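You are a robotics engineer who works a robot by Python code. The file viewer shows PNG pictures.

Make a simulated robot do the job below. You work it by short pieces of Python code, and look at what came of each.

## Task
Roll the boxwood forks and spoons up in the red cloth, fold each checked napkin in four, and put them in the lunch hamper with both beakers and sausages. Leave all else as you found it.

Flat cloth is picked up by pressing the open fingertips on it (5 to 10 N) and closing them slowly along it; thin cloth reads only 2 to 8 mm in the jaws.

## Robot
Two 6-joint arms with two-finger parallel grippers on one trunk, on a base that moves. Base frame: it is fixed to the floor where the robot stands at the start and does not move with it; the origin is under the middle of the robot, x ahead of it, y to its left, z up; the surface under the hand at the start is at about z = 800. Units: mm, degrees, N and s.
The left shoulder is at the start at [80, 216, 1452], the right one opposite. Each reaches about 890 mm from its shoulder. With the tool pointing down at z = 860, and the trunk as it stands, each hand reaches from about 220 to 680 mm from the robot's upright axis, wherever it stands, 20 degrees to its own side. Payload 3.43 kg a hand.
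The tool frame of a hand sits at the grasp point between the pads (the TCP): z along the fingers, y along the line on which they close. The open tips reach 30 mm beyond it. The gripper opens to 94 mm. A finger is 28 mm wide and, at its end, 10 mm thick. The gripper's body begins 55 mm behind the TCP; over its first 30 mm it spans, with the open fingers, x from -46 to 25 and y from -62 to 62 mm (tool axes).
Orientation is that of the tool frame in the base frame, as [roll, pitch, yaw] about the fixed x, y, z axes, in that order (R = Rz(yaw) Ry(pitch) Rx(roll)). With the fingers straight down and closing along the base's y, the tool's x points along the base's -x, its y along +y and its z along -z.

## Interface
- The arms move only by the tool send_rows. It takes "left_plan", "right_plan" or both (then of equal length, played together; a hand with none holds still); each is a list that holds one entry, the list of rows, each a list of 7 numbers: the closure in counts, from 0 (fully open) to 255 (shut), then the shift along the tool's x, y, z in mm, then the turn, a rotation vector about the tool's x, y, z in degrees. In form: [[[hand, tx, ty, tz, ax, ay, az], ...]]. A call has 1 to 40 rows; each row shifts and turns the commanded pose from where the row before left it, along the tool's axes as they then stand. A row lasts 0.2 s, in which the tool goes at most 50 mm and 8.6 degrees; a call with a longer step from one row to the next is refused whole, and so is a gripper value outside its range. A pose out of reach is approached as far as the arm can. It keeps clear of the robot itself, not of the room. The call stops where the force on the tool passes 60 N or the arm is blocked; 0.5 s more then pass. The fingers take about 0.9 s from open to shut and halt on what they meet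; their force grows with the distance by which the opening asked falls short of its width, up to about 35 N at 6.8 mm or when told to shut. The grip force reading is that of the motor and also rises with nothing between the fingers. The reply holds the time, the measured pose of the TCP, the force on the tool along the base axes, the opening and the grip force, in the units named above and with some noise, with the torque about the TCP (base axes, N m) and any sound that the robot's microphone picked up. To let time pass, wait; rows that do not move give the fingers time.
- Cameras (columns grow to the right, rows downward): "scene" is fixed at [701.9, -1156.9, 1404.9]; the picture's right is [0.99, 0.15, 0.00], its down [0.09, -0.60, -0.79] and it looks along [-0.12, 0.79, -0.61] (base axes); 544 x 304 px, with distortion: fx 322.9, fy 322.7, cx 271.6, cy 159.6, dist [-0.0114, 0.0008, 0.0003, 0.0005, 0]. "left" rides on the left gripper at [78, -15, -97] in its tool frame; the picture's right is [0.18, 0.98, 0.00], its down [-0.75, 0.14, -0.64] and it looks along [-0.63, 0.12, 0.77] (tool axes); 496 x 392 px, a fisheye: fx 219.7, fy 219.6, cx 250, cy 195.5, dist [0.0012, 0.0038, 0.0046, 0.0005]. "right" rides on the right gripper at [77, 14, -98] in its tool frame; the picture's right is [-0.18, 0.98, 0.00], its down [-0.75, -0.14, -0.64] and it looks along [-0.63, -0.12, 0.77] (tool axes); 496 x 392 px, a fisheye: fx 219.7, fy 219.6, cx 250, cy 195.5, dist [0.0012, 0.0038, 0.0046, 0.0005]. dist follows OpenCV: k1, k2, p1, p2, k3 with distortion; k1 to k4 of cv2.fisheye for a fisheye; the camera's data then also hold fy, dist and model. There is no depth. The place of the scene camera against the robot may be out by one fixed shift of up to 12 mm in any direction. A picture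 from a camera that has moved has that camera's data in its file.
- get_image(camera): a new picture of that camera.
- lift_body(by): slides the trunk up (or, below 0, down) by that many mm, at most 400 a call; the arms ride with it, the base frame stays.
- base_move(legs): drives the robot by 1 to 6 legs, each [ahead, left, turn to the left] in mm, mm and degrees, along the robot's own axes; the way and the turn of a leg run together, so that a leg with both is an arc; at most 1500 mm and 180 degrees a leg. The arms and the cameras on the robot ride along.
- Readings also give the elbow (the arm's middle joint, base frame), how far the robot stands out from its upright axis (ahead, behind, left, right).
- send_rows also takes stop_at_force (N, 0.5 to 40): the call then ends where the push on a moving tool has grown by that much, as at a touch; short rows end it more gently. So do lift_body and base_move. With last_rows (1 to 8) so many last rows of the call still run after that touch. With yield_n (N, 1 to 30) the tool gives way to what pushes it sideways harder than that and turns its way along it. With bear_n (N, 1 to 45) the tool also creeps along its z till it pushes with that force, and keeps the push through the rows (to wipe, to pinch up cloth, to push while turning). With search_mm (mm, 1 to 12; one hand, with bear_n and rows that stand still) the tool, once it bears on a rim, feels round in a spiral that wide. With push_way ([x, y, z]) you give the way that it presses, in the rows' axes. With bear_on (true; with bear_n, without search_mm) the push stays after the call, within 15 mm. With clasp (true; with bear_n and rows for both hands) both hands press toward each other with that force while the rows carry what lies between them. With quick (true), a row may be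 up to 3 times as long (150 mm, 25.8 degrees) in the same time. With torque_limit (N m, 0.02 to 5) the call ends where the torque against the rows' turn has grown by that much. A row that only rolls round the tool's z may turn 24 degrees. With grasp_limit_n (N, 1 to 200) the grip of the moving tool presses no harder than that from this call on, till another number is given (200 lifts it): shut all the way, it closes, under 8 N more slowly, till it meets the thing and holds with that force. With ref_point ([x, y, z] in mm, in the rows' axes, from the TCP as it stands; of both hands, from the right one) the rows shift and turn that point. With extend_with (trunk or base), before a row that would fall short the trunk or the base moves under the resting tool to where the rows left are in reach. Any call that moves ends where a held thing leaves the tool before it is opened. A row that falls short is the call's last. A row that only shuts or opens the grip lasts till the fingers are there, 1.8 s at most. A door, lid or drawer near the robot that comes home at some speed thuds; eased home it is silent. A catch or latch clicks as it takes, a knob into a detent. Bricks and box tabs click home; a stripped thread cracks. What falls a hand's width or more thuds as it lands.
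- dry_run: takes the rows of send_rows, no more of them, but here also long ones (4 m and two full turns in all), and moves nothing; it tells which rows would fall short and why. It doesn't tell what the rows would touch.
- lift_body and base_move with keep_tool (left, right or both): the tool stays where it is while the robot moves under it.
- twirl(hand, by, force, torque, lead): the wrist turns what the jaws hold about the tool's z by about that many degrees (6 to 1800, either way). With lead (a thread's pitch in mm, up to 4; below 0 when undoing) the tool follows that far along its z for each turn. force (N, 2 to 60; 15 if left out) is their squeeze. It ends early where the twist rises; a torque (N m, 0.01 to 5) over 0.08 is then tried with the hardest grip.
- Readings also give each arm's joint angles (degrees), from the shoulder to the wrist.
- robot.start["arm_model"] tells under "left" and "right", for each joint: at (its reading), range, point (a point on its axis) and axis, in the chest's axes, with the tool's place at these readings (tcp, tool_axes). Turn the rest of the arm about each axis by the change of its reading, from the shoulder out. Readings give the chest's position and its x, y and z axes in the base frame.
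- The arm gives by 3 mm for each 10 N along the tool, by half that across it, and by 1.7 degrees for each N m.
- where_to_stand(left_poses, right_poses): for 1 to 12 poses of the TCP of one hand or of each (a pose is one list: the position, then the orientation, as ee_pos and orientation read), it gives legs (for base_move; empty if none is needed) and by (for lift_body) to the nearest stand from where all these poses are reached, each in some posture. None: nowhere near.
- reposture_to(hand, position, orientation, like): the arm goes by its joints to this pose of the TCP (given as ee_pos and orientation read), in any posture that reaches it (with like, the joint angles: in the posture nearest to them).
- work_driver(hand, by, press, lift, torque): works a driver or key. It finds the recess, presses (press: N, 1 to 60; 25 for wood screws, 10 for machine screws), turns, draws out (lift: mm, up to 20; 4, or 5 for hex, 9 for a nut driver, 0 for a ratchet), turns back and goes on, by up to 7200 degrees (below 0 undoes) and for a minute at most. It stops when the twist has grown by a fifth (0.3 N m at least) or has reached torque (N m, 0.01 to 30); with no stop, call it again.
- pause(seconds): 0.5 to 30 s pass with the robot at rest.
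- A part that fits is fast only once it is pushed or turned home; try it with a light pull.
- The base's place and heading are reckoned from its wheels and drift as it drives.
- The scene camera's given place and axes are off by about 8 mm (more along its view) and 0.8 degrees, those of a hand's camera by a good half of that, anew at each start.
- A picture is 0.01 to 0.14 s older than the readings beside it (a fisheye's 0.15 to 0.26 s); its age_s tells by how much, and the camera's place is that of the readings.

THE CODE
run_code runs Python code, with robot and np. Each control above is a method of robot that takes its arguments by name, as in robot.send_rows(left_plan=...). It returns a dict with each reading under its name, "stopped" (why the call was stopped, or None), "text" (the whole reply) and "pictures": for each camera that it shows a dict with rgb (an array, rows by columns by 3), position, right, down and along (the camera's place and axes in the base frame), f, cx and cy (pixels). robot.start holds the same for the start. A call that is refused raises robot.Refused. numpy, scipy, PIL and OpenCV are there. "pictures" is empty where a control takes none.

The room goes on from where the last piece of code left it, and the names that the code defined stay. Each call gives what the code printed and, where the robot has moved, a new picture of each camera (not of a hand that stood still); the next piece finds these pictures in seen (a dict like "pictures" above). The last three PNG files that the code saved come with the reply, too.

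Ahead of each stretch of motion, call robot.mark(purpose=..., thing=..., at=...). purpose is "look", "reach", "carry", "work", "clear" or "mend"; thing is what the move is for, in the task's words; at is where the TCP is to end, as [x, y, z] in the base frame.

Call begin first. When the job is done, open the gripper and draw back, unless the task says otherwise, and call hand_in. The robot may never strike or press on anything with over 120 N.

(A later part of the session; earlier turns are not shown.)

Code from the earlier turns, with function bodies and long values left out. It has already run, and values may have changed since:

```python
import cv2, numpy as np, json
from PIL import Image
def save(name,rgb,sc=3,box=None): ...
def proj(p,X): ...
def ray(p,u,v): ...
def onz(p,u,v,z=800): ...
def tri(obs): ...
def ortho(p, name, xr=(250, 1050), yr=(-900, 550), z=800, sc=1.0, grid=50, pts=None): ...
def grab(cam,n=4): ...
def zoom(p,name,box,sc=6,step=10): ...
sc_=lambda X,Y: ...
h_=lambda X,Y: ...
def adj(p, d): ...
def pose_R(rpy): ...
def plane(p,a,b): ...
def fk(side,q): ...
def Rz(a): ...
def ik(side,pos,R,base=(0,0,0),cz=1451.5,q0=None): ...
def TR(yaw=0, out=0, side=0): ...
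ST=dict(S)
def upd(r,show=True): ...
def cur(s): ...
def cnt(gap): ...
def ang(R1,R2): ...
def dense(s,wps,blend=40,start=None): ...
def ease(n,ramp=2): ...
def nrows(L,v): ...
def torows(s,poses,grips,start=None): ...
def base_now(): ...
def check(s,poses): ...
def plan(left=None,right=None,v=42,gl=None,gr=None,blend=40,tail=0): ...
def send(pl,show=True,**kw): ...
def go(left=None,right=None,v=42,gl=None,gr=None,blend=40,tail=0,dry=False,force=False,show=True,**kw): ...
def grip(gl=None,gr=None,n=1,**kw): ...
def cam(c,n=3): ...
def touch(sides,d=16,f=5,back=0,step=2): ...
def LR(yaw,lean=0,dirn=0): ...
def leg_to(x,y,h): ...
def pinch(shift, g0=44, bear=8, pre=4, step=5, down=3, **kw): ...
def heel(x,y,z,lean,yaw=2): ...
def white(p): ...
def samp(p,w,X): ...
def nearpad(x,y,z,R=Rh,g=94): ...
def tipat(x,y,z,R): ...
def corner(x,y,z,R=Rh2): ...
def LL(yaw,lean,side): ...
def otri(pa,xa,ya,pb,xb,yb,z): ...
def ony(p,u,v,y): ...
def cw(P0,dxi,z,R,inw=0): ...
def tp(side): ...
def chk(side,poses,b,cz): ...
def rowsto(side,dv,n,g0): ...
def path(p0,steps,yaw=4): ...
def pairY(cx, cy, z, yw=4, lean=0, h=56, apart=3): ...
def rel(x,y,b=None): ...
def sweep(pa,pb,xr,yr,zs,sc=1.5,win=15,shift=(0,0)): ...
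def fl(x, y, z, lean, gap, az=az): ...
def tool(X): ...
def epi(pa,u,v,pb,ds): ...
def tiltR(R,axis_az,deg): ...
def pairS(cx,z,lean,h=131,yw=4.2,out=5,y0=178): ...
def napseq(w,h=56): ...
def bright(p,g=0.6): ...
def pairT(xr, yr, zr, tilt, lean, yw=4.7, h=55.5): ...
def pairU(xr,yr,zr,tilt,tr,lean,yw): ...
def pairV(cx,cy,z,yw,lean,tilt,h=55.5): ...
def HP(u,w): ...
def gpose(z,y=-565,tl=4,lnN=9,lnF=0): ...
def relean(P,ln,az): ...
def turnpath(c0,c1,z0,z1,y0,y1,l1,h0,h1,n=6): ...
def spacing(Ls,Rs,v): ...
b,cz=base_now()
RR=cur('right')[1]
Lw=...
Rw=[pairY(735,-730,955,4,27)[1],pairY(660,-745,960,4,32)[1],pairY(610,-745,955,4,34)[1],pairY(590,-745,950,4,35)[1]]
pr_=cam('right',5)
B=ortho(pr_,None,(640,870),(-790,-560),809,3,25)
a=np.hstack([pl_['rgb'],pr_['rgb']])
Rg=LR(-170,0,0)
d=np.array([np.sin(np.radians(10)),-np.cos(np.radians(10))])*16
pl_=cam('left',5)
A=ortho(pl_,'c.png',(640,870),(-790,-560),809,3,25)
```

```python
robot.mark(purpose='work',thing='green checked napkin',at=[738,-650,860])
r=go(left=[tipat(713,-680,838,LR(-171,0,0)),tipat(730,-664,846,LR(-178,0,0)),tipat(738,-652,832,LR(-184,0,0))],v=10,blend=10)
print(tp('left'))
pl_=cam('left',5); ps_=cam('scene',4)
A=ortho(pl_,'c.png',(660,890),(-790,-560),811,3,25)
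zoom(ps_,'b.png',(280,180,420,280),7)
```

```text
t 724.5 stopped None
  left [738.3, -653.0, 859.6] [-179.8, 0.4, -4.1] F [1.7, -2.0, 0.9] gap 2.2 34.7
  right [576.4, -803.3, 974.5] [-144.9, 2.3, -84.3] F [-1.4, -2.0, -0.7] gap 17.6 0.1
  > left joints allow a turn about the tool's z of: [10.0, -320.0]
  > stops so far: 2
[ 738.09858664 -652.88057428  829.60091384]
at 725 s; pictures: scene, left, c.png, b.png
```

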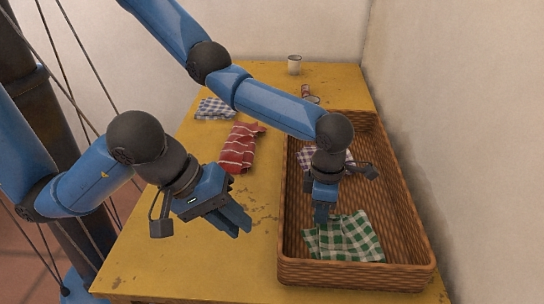

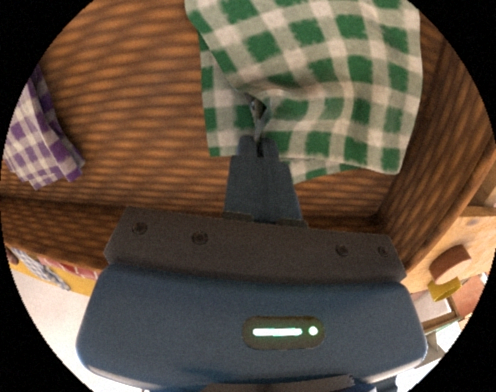

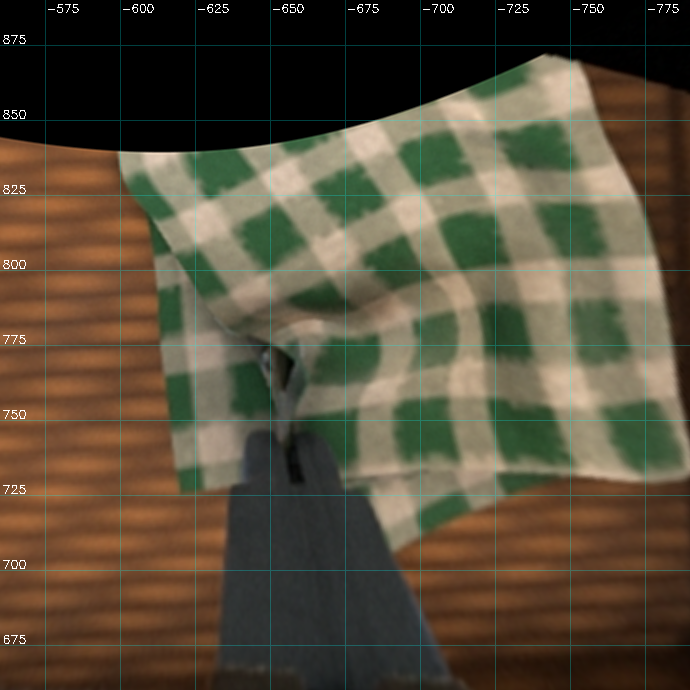

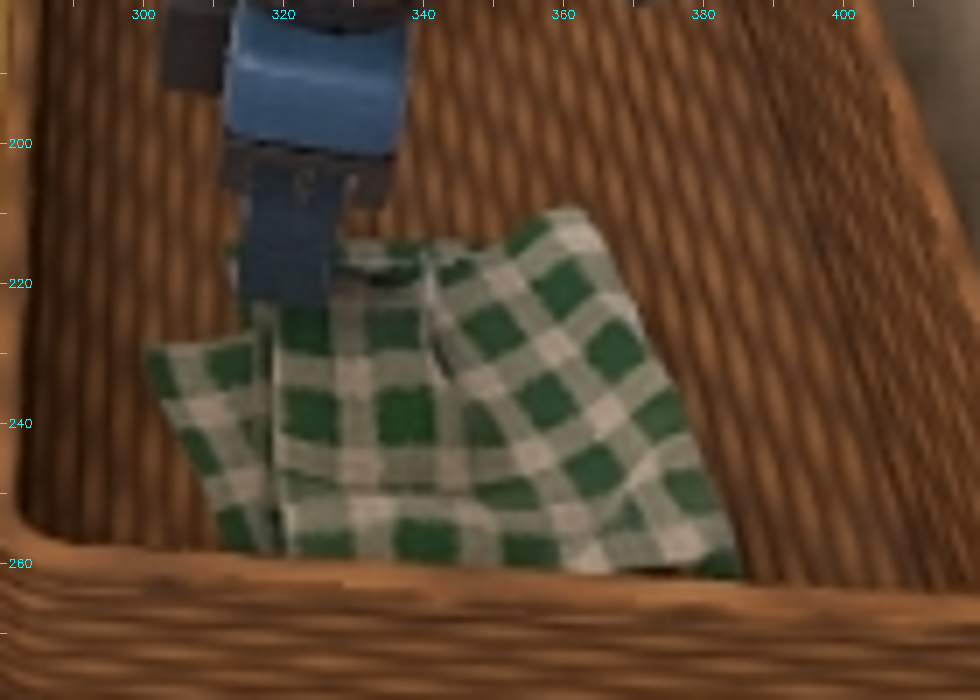

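```python
pl_=cam('left',8); ps_=cam('scene',8)
zoom(bright(pl_,1.3) if False else pl_,'a.png',(190,80,420,200),6)
zoom(ps_,'b.png',(292,205,362,265),14)
pr_=cam('right',6); zoom(pr_,'c.png',(150,90,260,200),8)
```

```text
at 725 s; pictures: a.png, b.png, c.png
```

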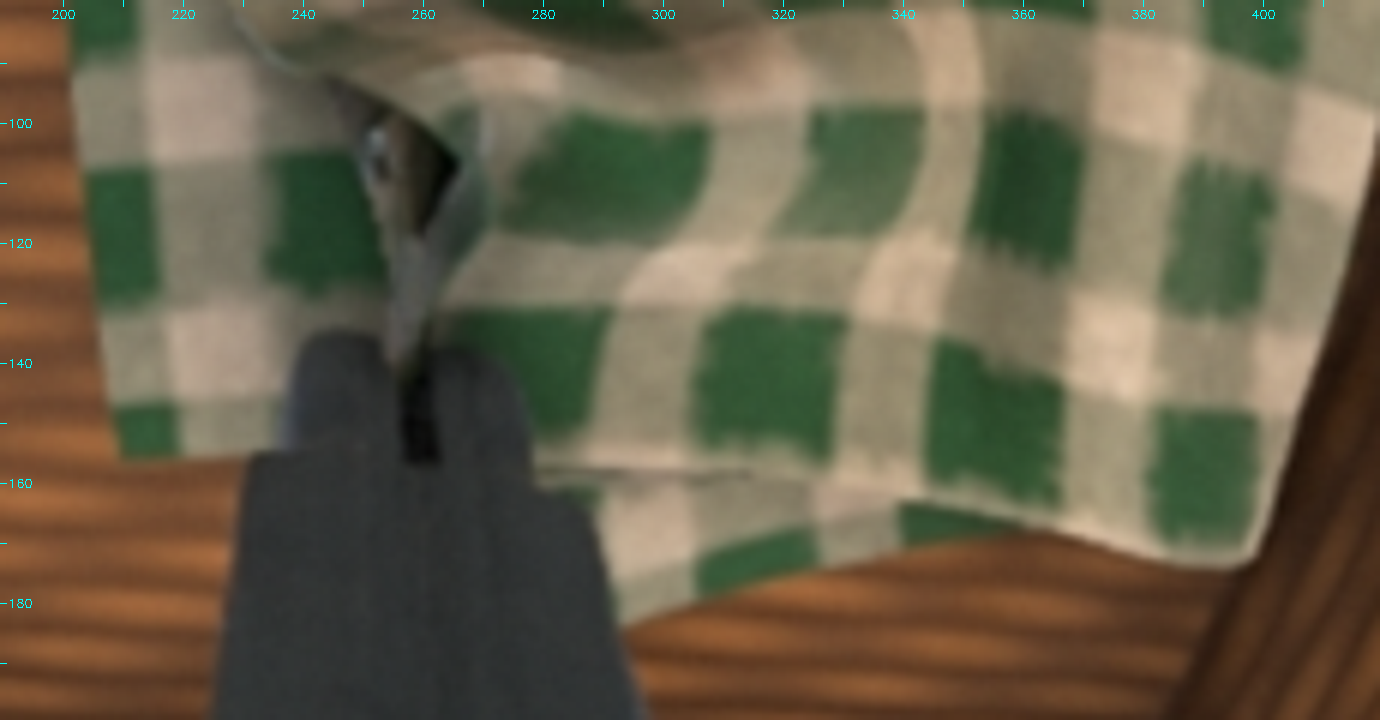

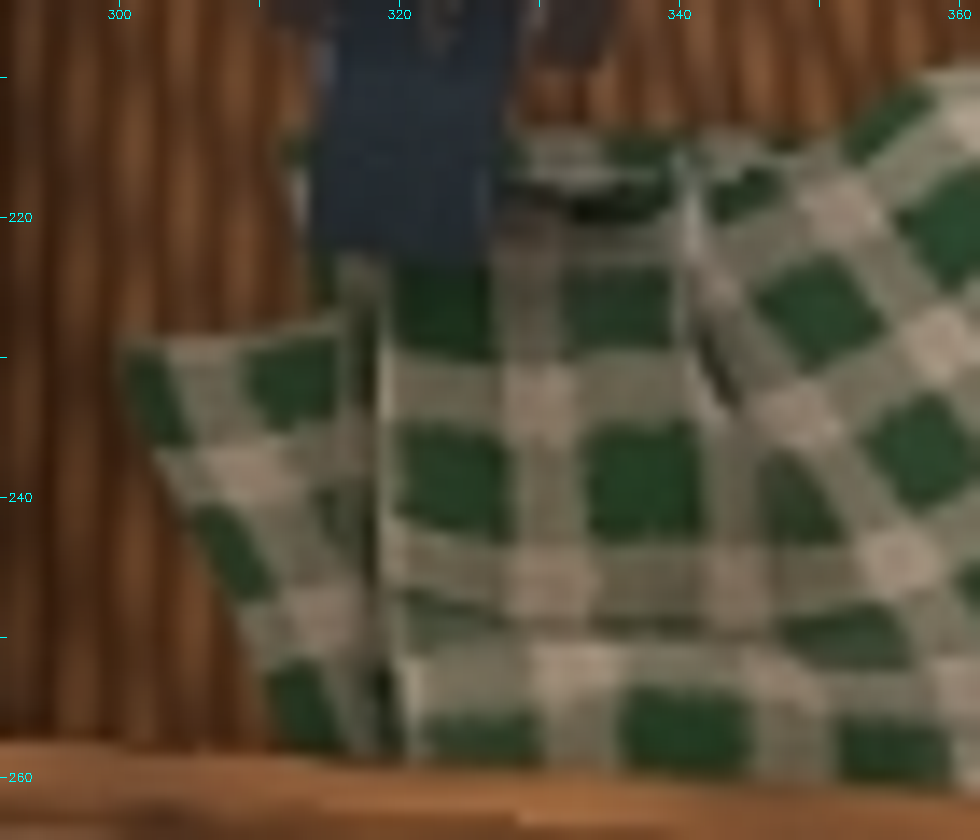

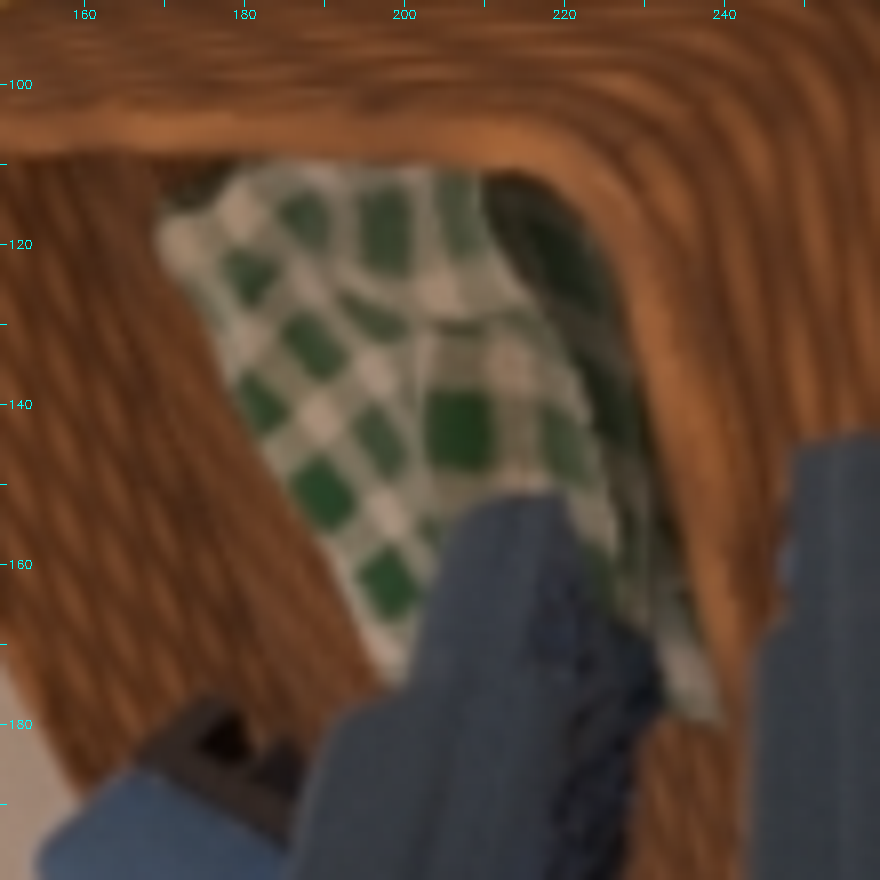

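```python
robot.mark(purpose='mend',thing='green checked napkin',at=[709,-637,840])
Rs_=tiltR(LR(-176,0,0),-90,9)
go(left=[tipat(720,-672,832,tiltR(LR(-179,0,0),-90,6)),tipat(707,-685,822,Rs_),tipat(707,-685,814,Rs_)],v=12,blend=8,show=False,tail=1)
print(tp('left'),ST['left_wrist_force'])
pl_=cam('left',5); ps_=cam('scene',4)
A=ortho(pl_,'c.png',(660,890),(-790,-560),811,3,25)
zoom(ps_,'b.png',(280,180,420,280),7)
```

```text
[ 706.50113658 -684.34482066  814.3619263 ] [0.8, 0.4, 2.2]
at 727 s; pictures: scene, left, c.png, b.png
```

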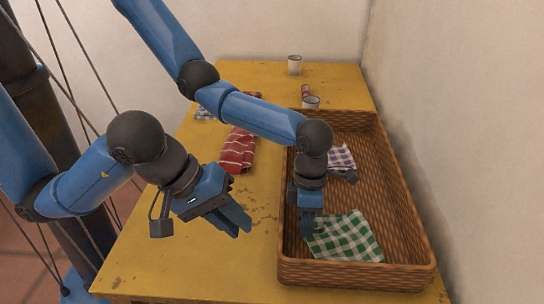

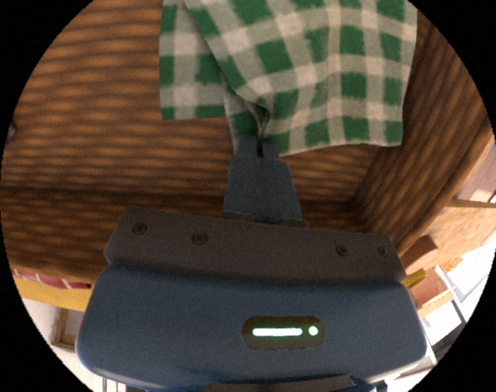

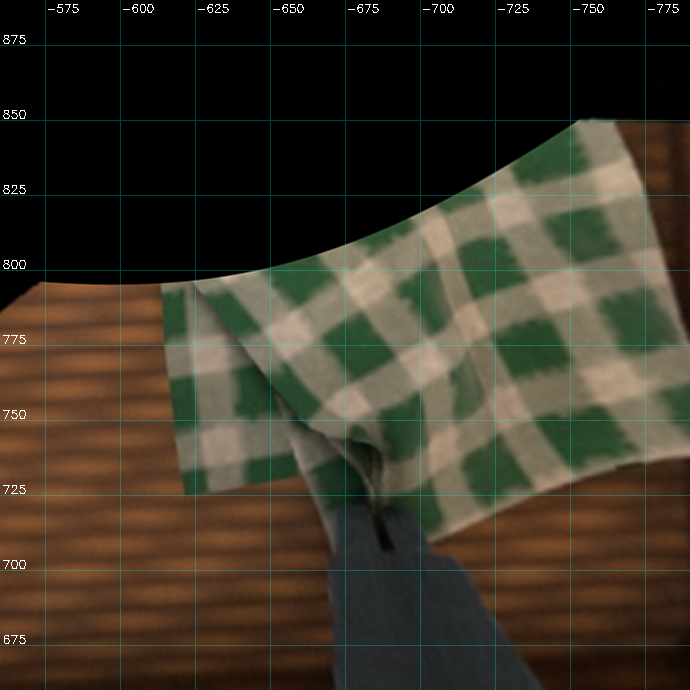

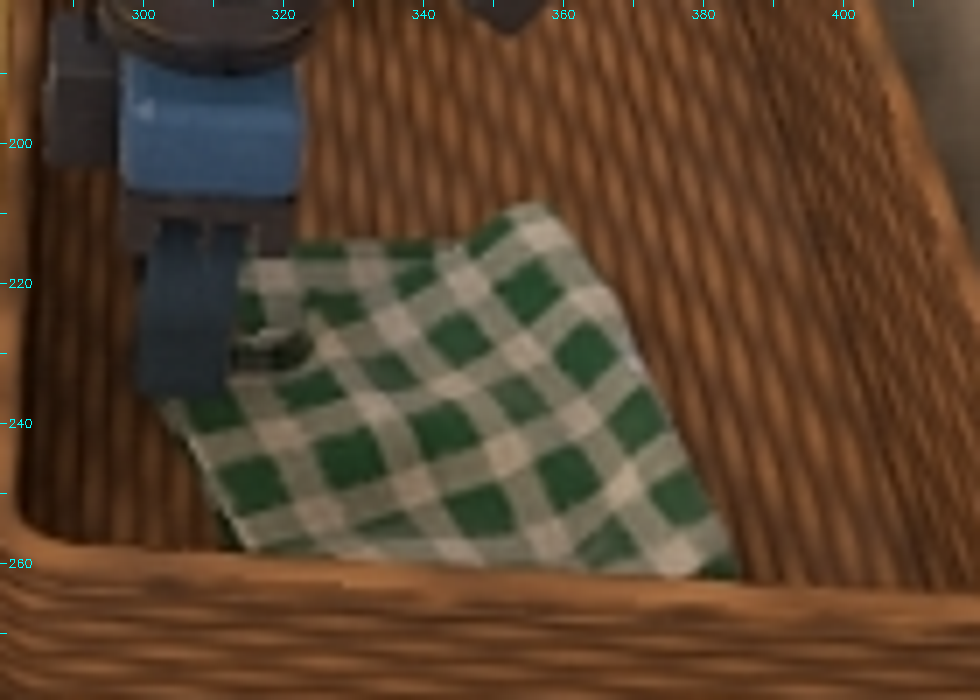

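```python
robot.mark(purpose='work',thing='green checked napkin',at=[708,-637,840])
p,R=cur('left')
rows=[[255]+list(R.T@[0,-1,-3])+[0,0,0]]+[[255,0,0,0,0,0,0]]*3+[[255]+list(R.T@[0.15,4.4,0])+[0,0,0]]*10
rows=[[r_[0]]+[float(a) for a in r_[1:]] for r_ in rows]
r=send({'left_plan':[rows]},bear_n=5,push_way=[float(a) for a in R.T@[0,0,-1]])
print(tp('left'))
pl_=cam('left',5); ps_=cam('scene',4)
A=ortho(pl_,'c.png',(660,890),(-790,-560),811,3,25)
zoom(ps_,'b.png',(280,180,420,280),7)
```

```text
t 729.8 stopped None
  left [707.4, -637.7, 841.0] [170.8, 0.2, 3.8] F [0.6, -3.6, 4.9] gap 2.2 34.8
  right [576.0, -803.2, 974.7] [-144.8, 2.3, -84.3] F [-1.3, -2.0, -0.7] gap 17.6 0.1
  > left joints allow a turn about the tool's z of: [20.0, -320.0]
  > stops so far: 2
[ 707.61473331 -642.49274141  811.38609247]
at 730 s; pictures: scene, left, c.png, b.png
```

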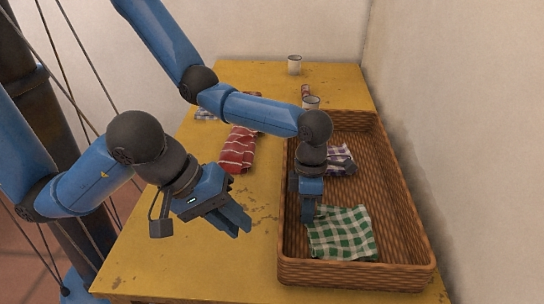

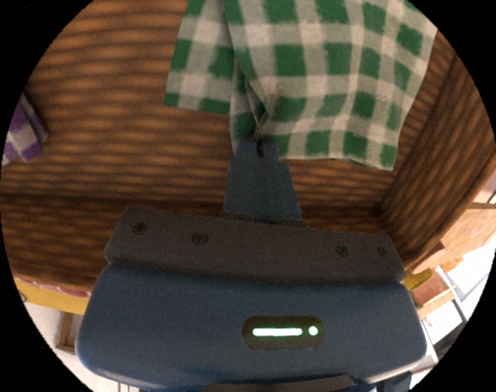

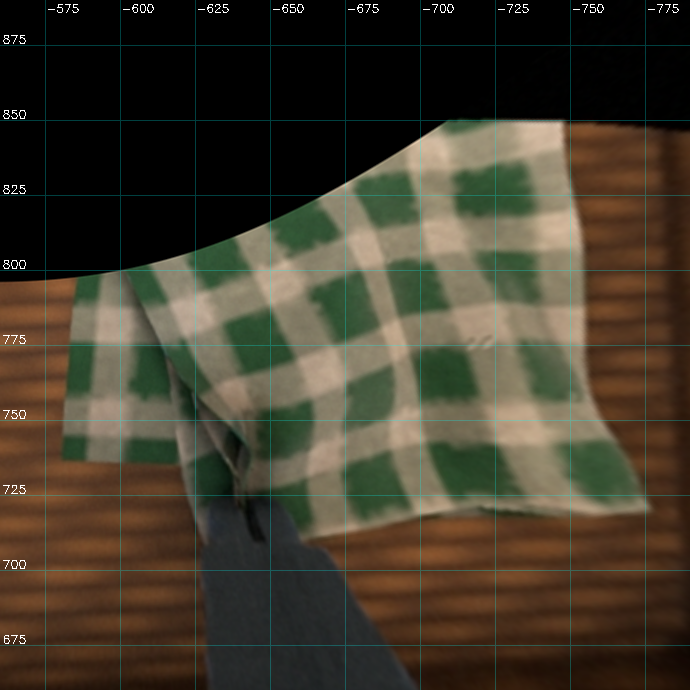

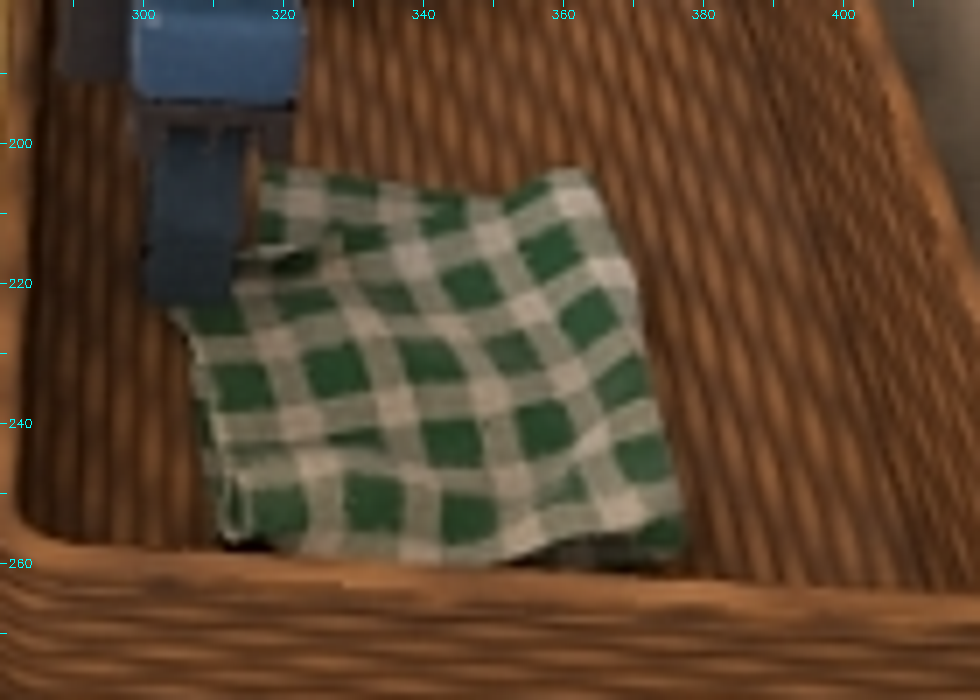

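```python
robot.mark(purpose='work',thing='green checked napkin',at=[732,-625,850])
p,R=cur('left')
rows=[[255]+list(R.T@[3.2,0.2,0])+[0,0,0]]*5
rows=[[r_[0]]+[float(a) for a in r_[1:]] for r_ in rows]
r=send({'left_plan':[rows]},False,bear_n=5,push_way=[float(a) for a in R.T@[0,0,-1]])
print(tp('left'))
pl_=cam('left',5); A=ortho(pl_,None,(660,890),(-790,-560),811,3,25)
R2=tiltR(LR(-182,0,0),-90,4)
r=go(left=[tipat(725,-640,826,R),tipat(731,-629,824,R2)],v=8,blend=6)
print(tp('left'))
pl_=cam('left',5); ps_=cam('scene',4)
B=ortho(pl_,None,(660,890),(-790,-560),811,3,25); Image.fromarray(np.hstack([A,B])).save('c.png')
zoom(ps_,'b.png',(280,180,420,280),7)
```

```text
[ 722.40462117 -641.19642554  811.37007186]
t 733.2 stopped None
  left [732.4, -626.8, 852.3] [175.8, -0.1, -1.8] F [1.0, -1.3, 1.0] gap 2.2 34.7
  right [576.5, -803.2, 974.5] [-144.9, 2.3, -84.3] F [-1.1, -2.1, -0.5] gap 17.6 0.1
  > left joints allow a turn about the tool's z of: [10.0, -320.0]
  > stops so far: 2
[ 732.38317945 -628.997702    822.38061125]
at 733 s; pictures: scene, left, c.png, b.png
```

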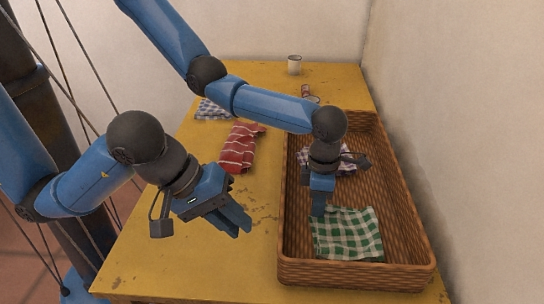

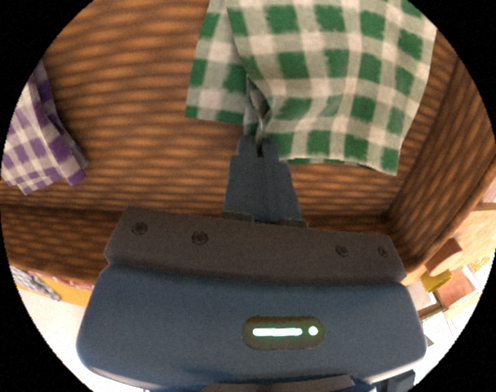

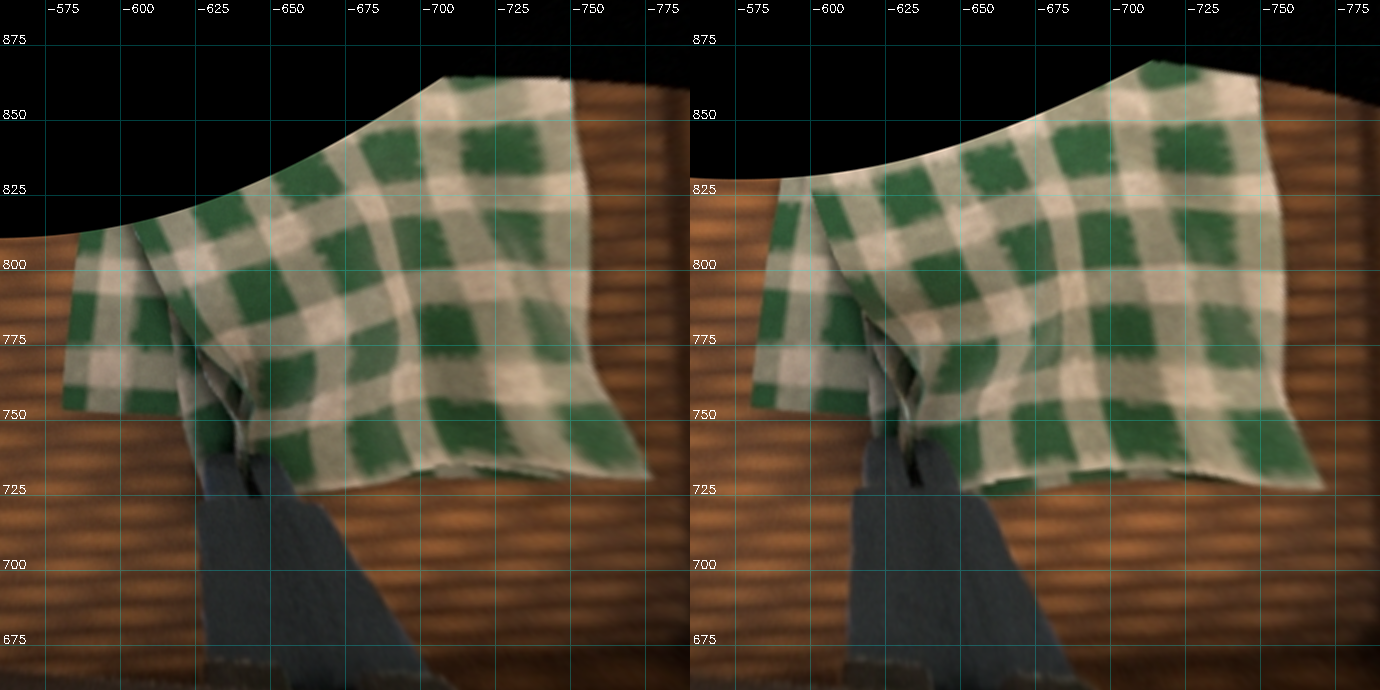

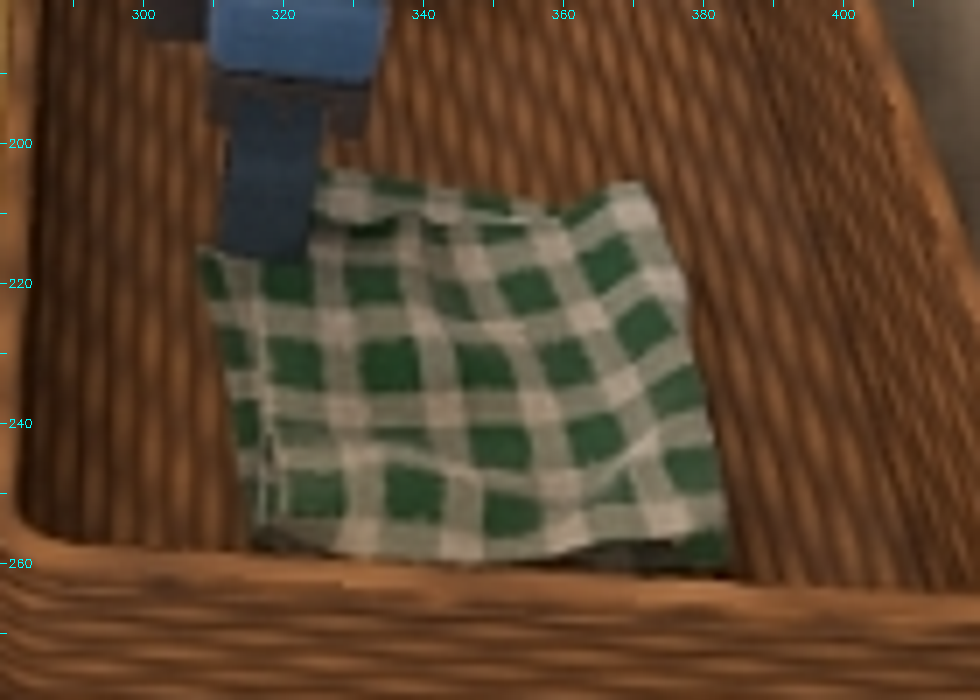

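```python
robot.mark(purpose='clear',thing='green checked napkin',at=[740,-600,950])
go(left=[tipat(742,-621,824,R2)],v=8,show=False)
grip(cnt(22),None,n=2,show=False) if False else send({'left_plan':[[[cnt(22),0,0,0,0,0,0]]*2]},False)
r=go(left=[tipat(742,-610,832,R2),tipat(742,-604,870,R2),tipat(725,-590,925,LR(-170,6,0))],v=22,blend=12)
print(tp('left'))
pl_=cam('left',5); ps_=cam('scene',4)
ortho(pl_,'c.png',(640,920),(-800,-300),812,2.6,25)
zoom(ps_,'b.png',(280,130,420,280),6)
```

```text
t 737.2 stopped None
  left [722.0, -590.4, 955.4] [179.1, -5.9, 10.0] F [1.5, -1.4, -0.3] gap 22.1 0.2
  right [576.5, -803.3, 974.5] [-144.9, 2.3, -84.3] F [-1.1, -2.2, -0.5] gap 17.6 0.0
  > left joints allow a turn about the tool's z of: [20.0, -310.0]
  > stops so far: 2
[ 725.11837837 -590.3286346   925.56259691]
at 737 s; pictures: scene, left, c.png, b.png
```

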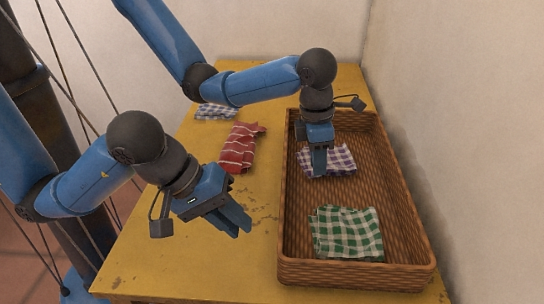

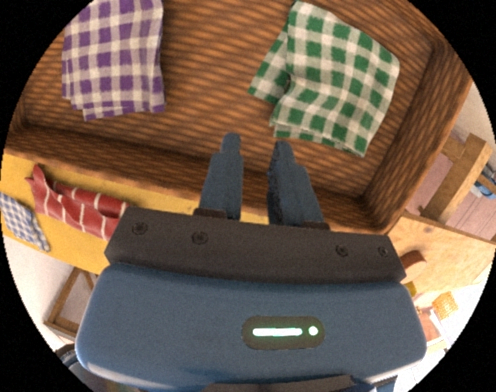

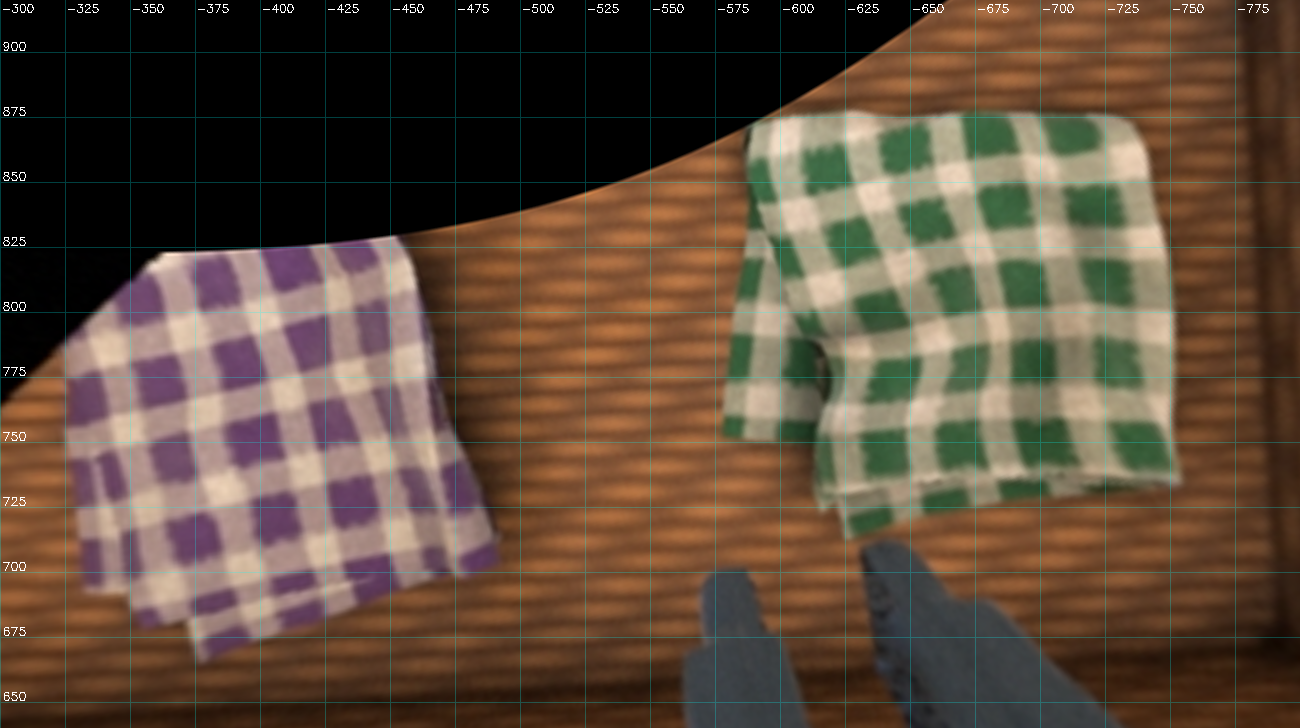

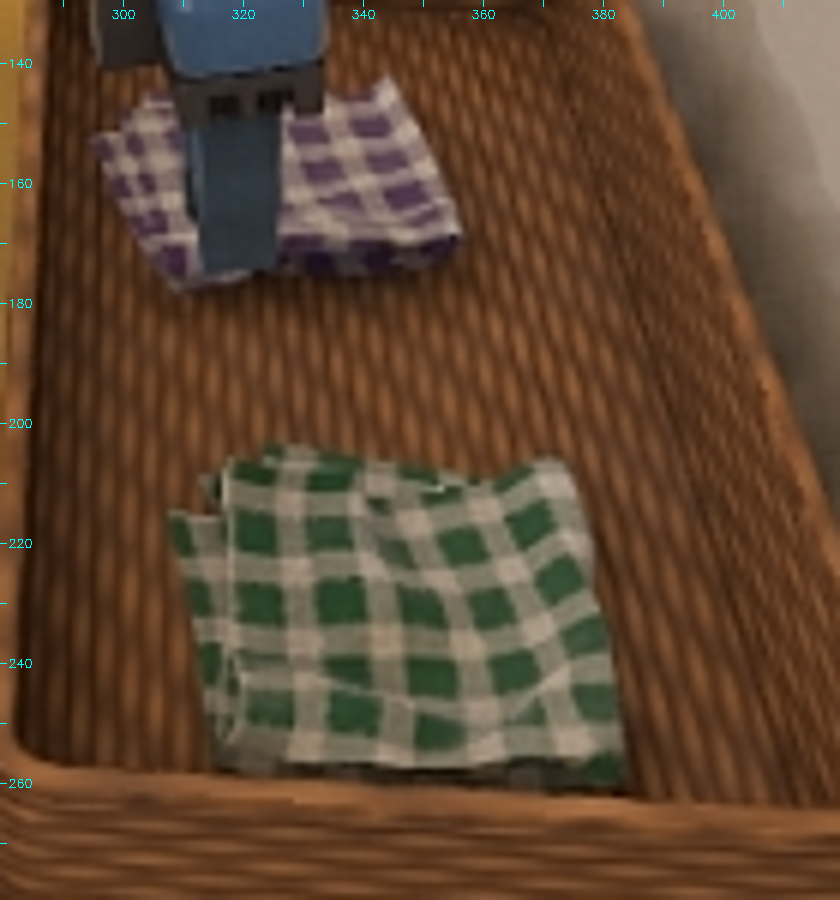

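```python
b,cz=base_now()
for z,ln in ((890,10),(900,16),(880,5)):
    L,R=pairY(*rel(385,-3),z,b[2],ln,h=58)
    print(z,ln,chk('left',[L],b,cz),chk('right',[R],b,cz))
B1=(60,-145,4)
for czz in (1314,1358,1400):
    P=[pairY(428,-120,z,4,ln,h=56) for z,ln in ((860,2),(803,0))]
    print(czz,chk('left',[p[0] for p in P],B1,czz),chk('right',[p[1] for p in P],B1,czz))
print(ST['stands out'])
ps_=cam('scene',6); ortho(ps_,'c.png',(230,620),(-520,80),808,2,50)
```

```text
890 10 [(130, -114, 12.0)] [(130, -114, 12.1)]
900 16 [(133, -114, 1.3)] [(133, -114, 1.2)]
880 5 [(127, -114, 19.9)] [(127, -114, 20.0)]
1314 [(125, -114, 17.3), (115, -111, 0.0)] [(125, -114, 17.4), (115, -111, 0.0)]
1358 [(118, -111, 0.0), (109, -103, 0.0)] [(118, -111, 0.0), (109, -103, 0.0)]
1400 [(112, -104, 0.0), (102, -95, 0.0)] [(112, -104, 0.0), (102, -95, 0.0)]
[710.0, 390.0, 340.0, 360.0]
at 737 s; pictures: c.png
```

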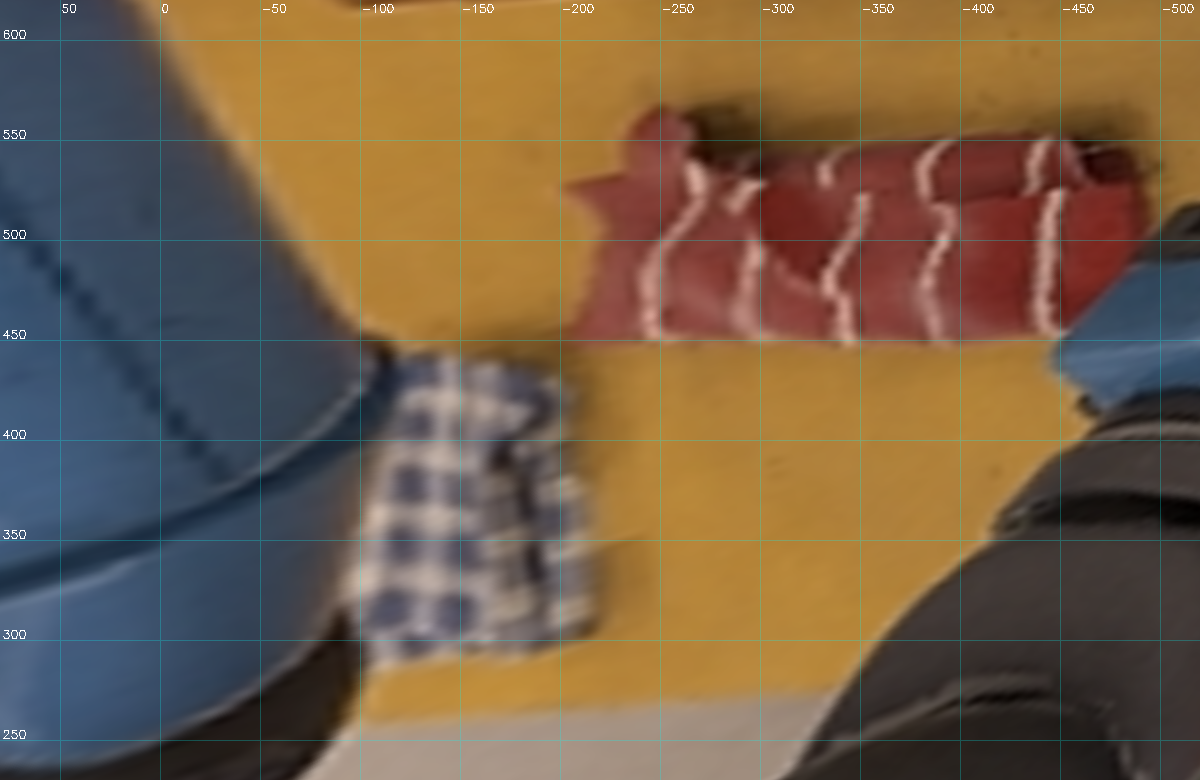

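```python
robot.mark(purpose='reach',thing='blue checked napkin',at=[440,-120,915])
upd(robot.lift_body(by=60))
b,cz=base_now()
L,R=pairY(*rel(380,-1),888,b[2],8,h=58)
Lm=tipat(590,-560,945,LR(-135,16,-8)); Rm=tipat(530,-730,950,pairY(0,0,0,-2,22)[1][1])
print(chk('left',[Lm,L],b,cz),chk('right',[Rm,R],b,cz))
r=go(left=[Lm,L],right=[Rm,R],v=42,gl=cnt(44),gr=cnt(44))
r=upd(robot.base_move(legs=[leg_to(60,-145,4)]))
print(tp('left'),tp('right'),base_now())
pl_=cam('left',5); pr_=cam('right',5)
A=ortho(pl_,None,(250,520),(-250,20),808,2.6,25);B=ortho(pr_,None,(250,520),(-250,20),808,2.6,25)
Image.fromarray(np.hstack([A,B])).save('c.png')
a=np.hstack([pl_['rgb'],pr_['rgb']]); Image.fromarray(cv2.resize(a,None,fx=1.6,fy=1.6,interpolation=cv2.INTER_CUBIC)).save('a.png')
```

```text
t 738.5 stopped None
  left [722.1, -590.1, 1014.5] [179.1, -5.8, 10.0] F [0.7, -0.8, 0.8] gap 22.1 0.1
  right [576.2, -803.4, 1033.8] [-144.9, 2.2, -84.3] F [-1.2, -3.6, 0.1] gap 17.6 0.0
  > stops so far: 2
[(112, -109, 0.0), (121, -108, 0.0)] [(129, -104, 0.0), (122, -108, 0.0)]
t 742.0 stopped None
  left [477.1, -525.7, 917.3] [171.9, 3.1, 82.0] F [1.4, -1.1, 1.6] gap 44.2 0.1
  right [463.0, -641.8, 919.1] [-171.8, 3.2, -96.9] F [-0.5, -0.8, 1.6] gap 43.8 0.0
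  > left joints allow a turn about the tool's z of: [110.0, -230.0]
  > right joints allow a turn about the tool's z of: [230.0, -110.0]
  > stops so far: 2
t 745.1 stopped None
  left [433.7, -53.8, 917.4] [171.9, 3.0, 93.3] F [-0.1, 0.2, 0.3] gap 44.2 0.1
  right [442.4, -170.8, 919.1] [-171.8, 3.3, -85.7] F [-0.3, -0.6, -0.4] gap 43.8 0.0
  > stops so far: 2
[438.00950615 -55.10851227 887.73999406] [ 446.53866504 -168.77472211  889.45594999] ([60.9, -136.9, 3.5], 1373.7)
at 745 s; pictures: scene, right, left, c.png, a.png
```

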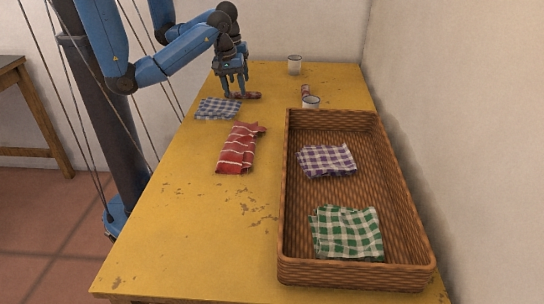

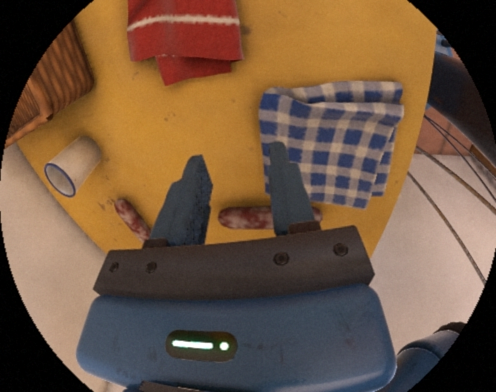

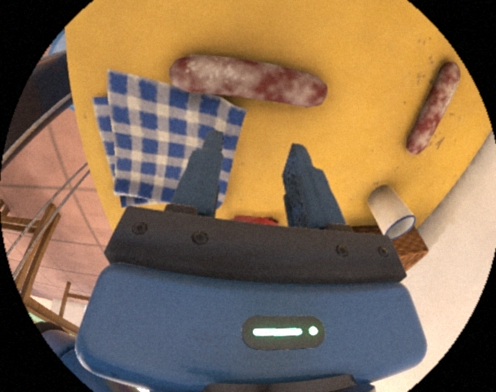

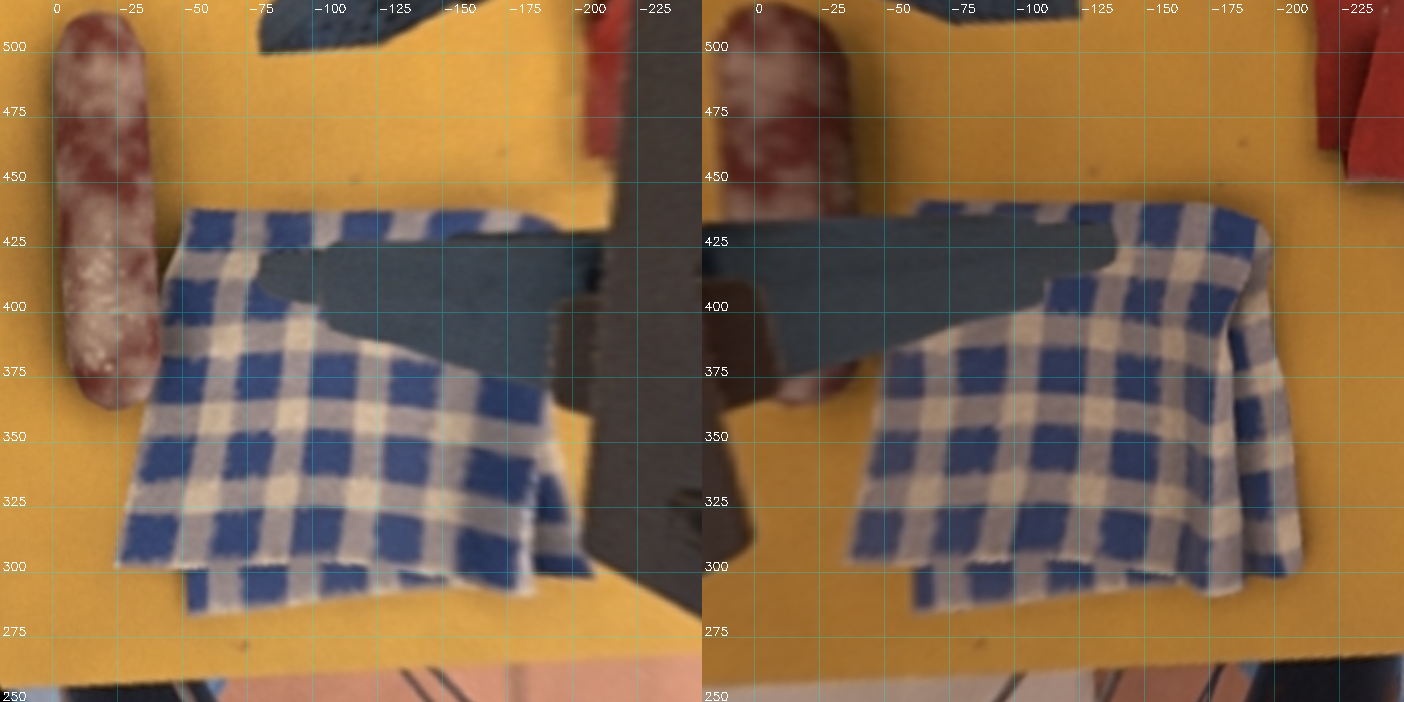

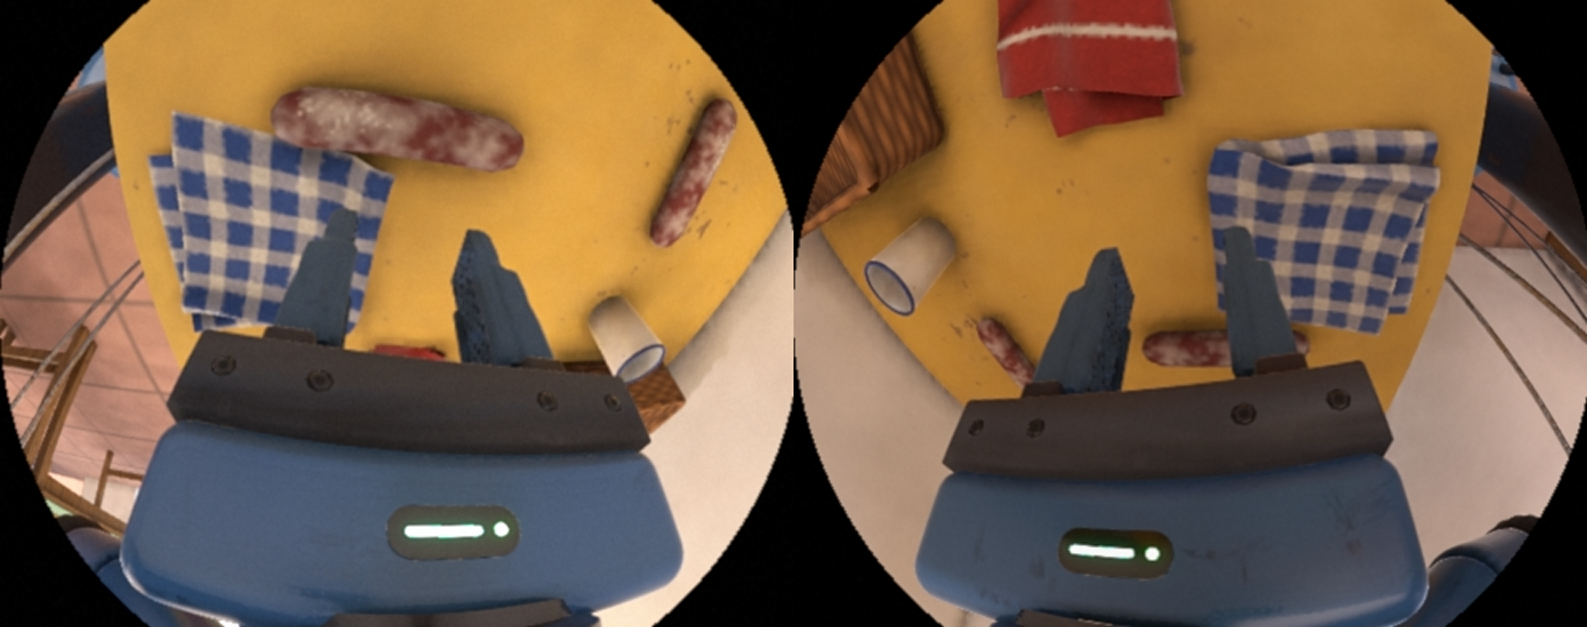

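```python
pl_=cam('left',8); pr_=cam('right',8)
zoom(pl_,'a.png',(85,50,275,215),6); zoom(pr_,'b.png',(245,65,420,220),6)
print(tri([(pl_,245,110),(pr_,272,198)]), tri([(pl_,109,70),(pr_,365,208)]), tri([(pl_,94,97),(pr_,383,195)]))
```

```text
(array([436.83802586, -52.83683068, 806.96695022]), [array([-2.4, -0.4]), array([-1.8,  0.3])]) (array([299.3668651 , -27.02982307, 798.61996152]), [array([-0.3,  0.1]), array([-0.2, -0.1])]) (array([280.35137441, -55.35633017, 800.07148223]), [array([-1. ,  0.2]), array([-0.7, -0.3])])
at 745 s; pictures: a.png, b.png
```

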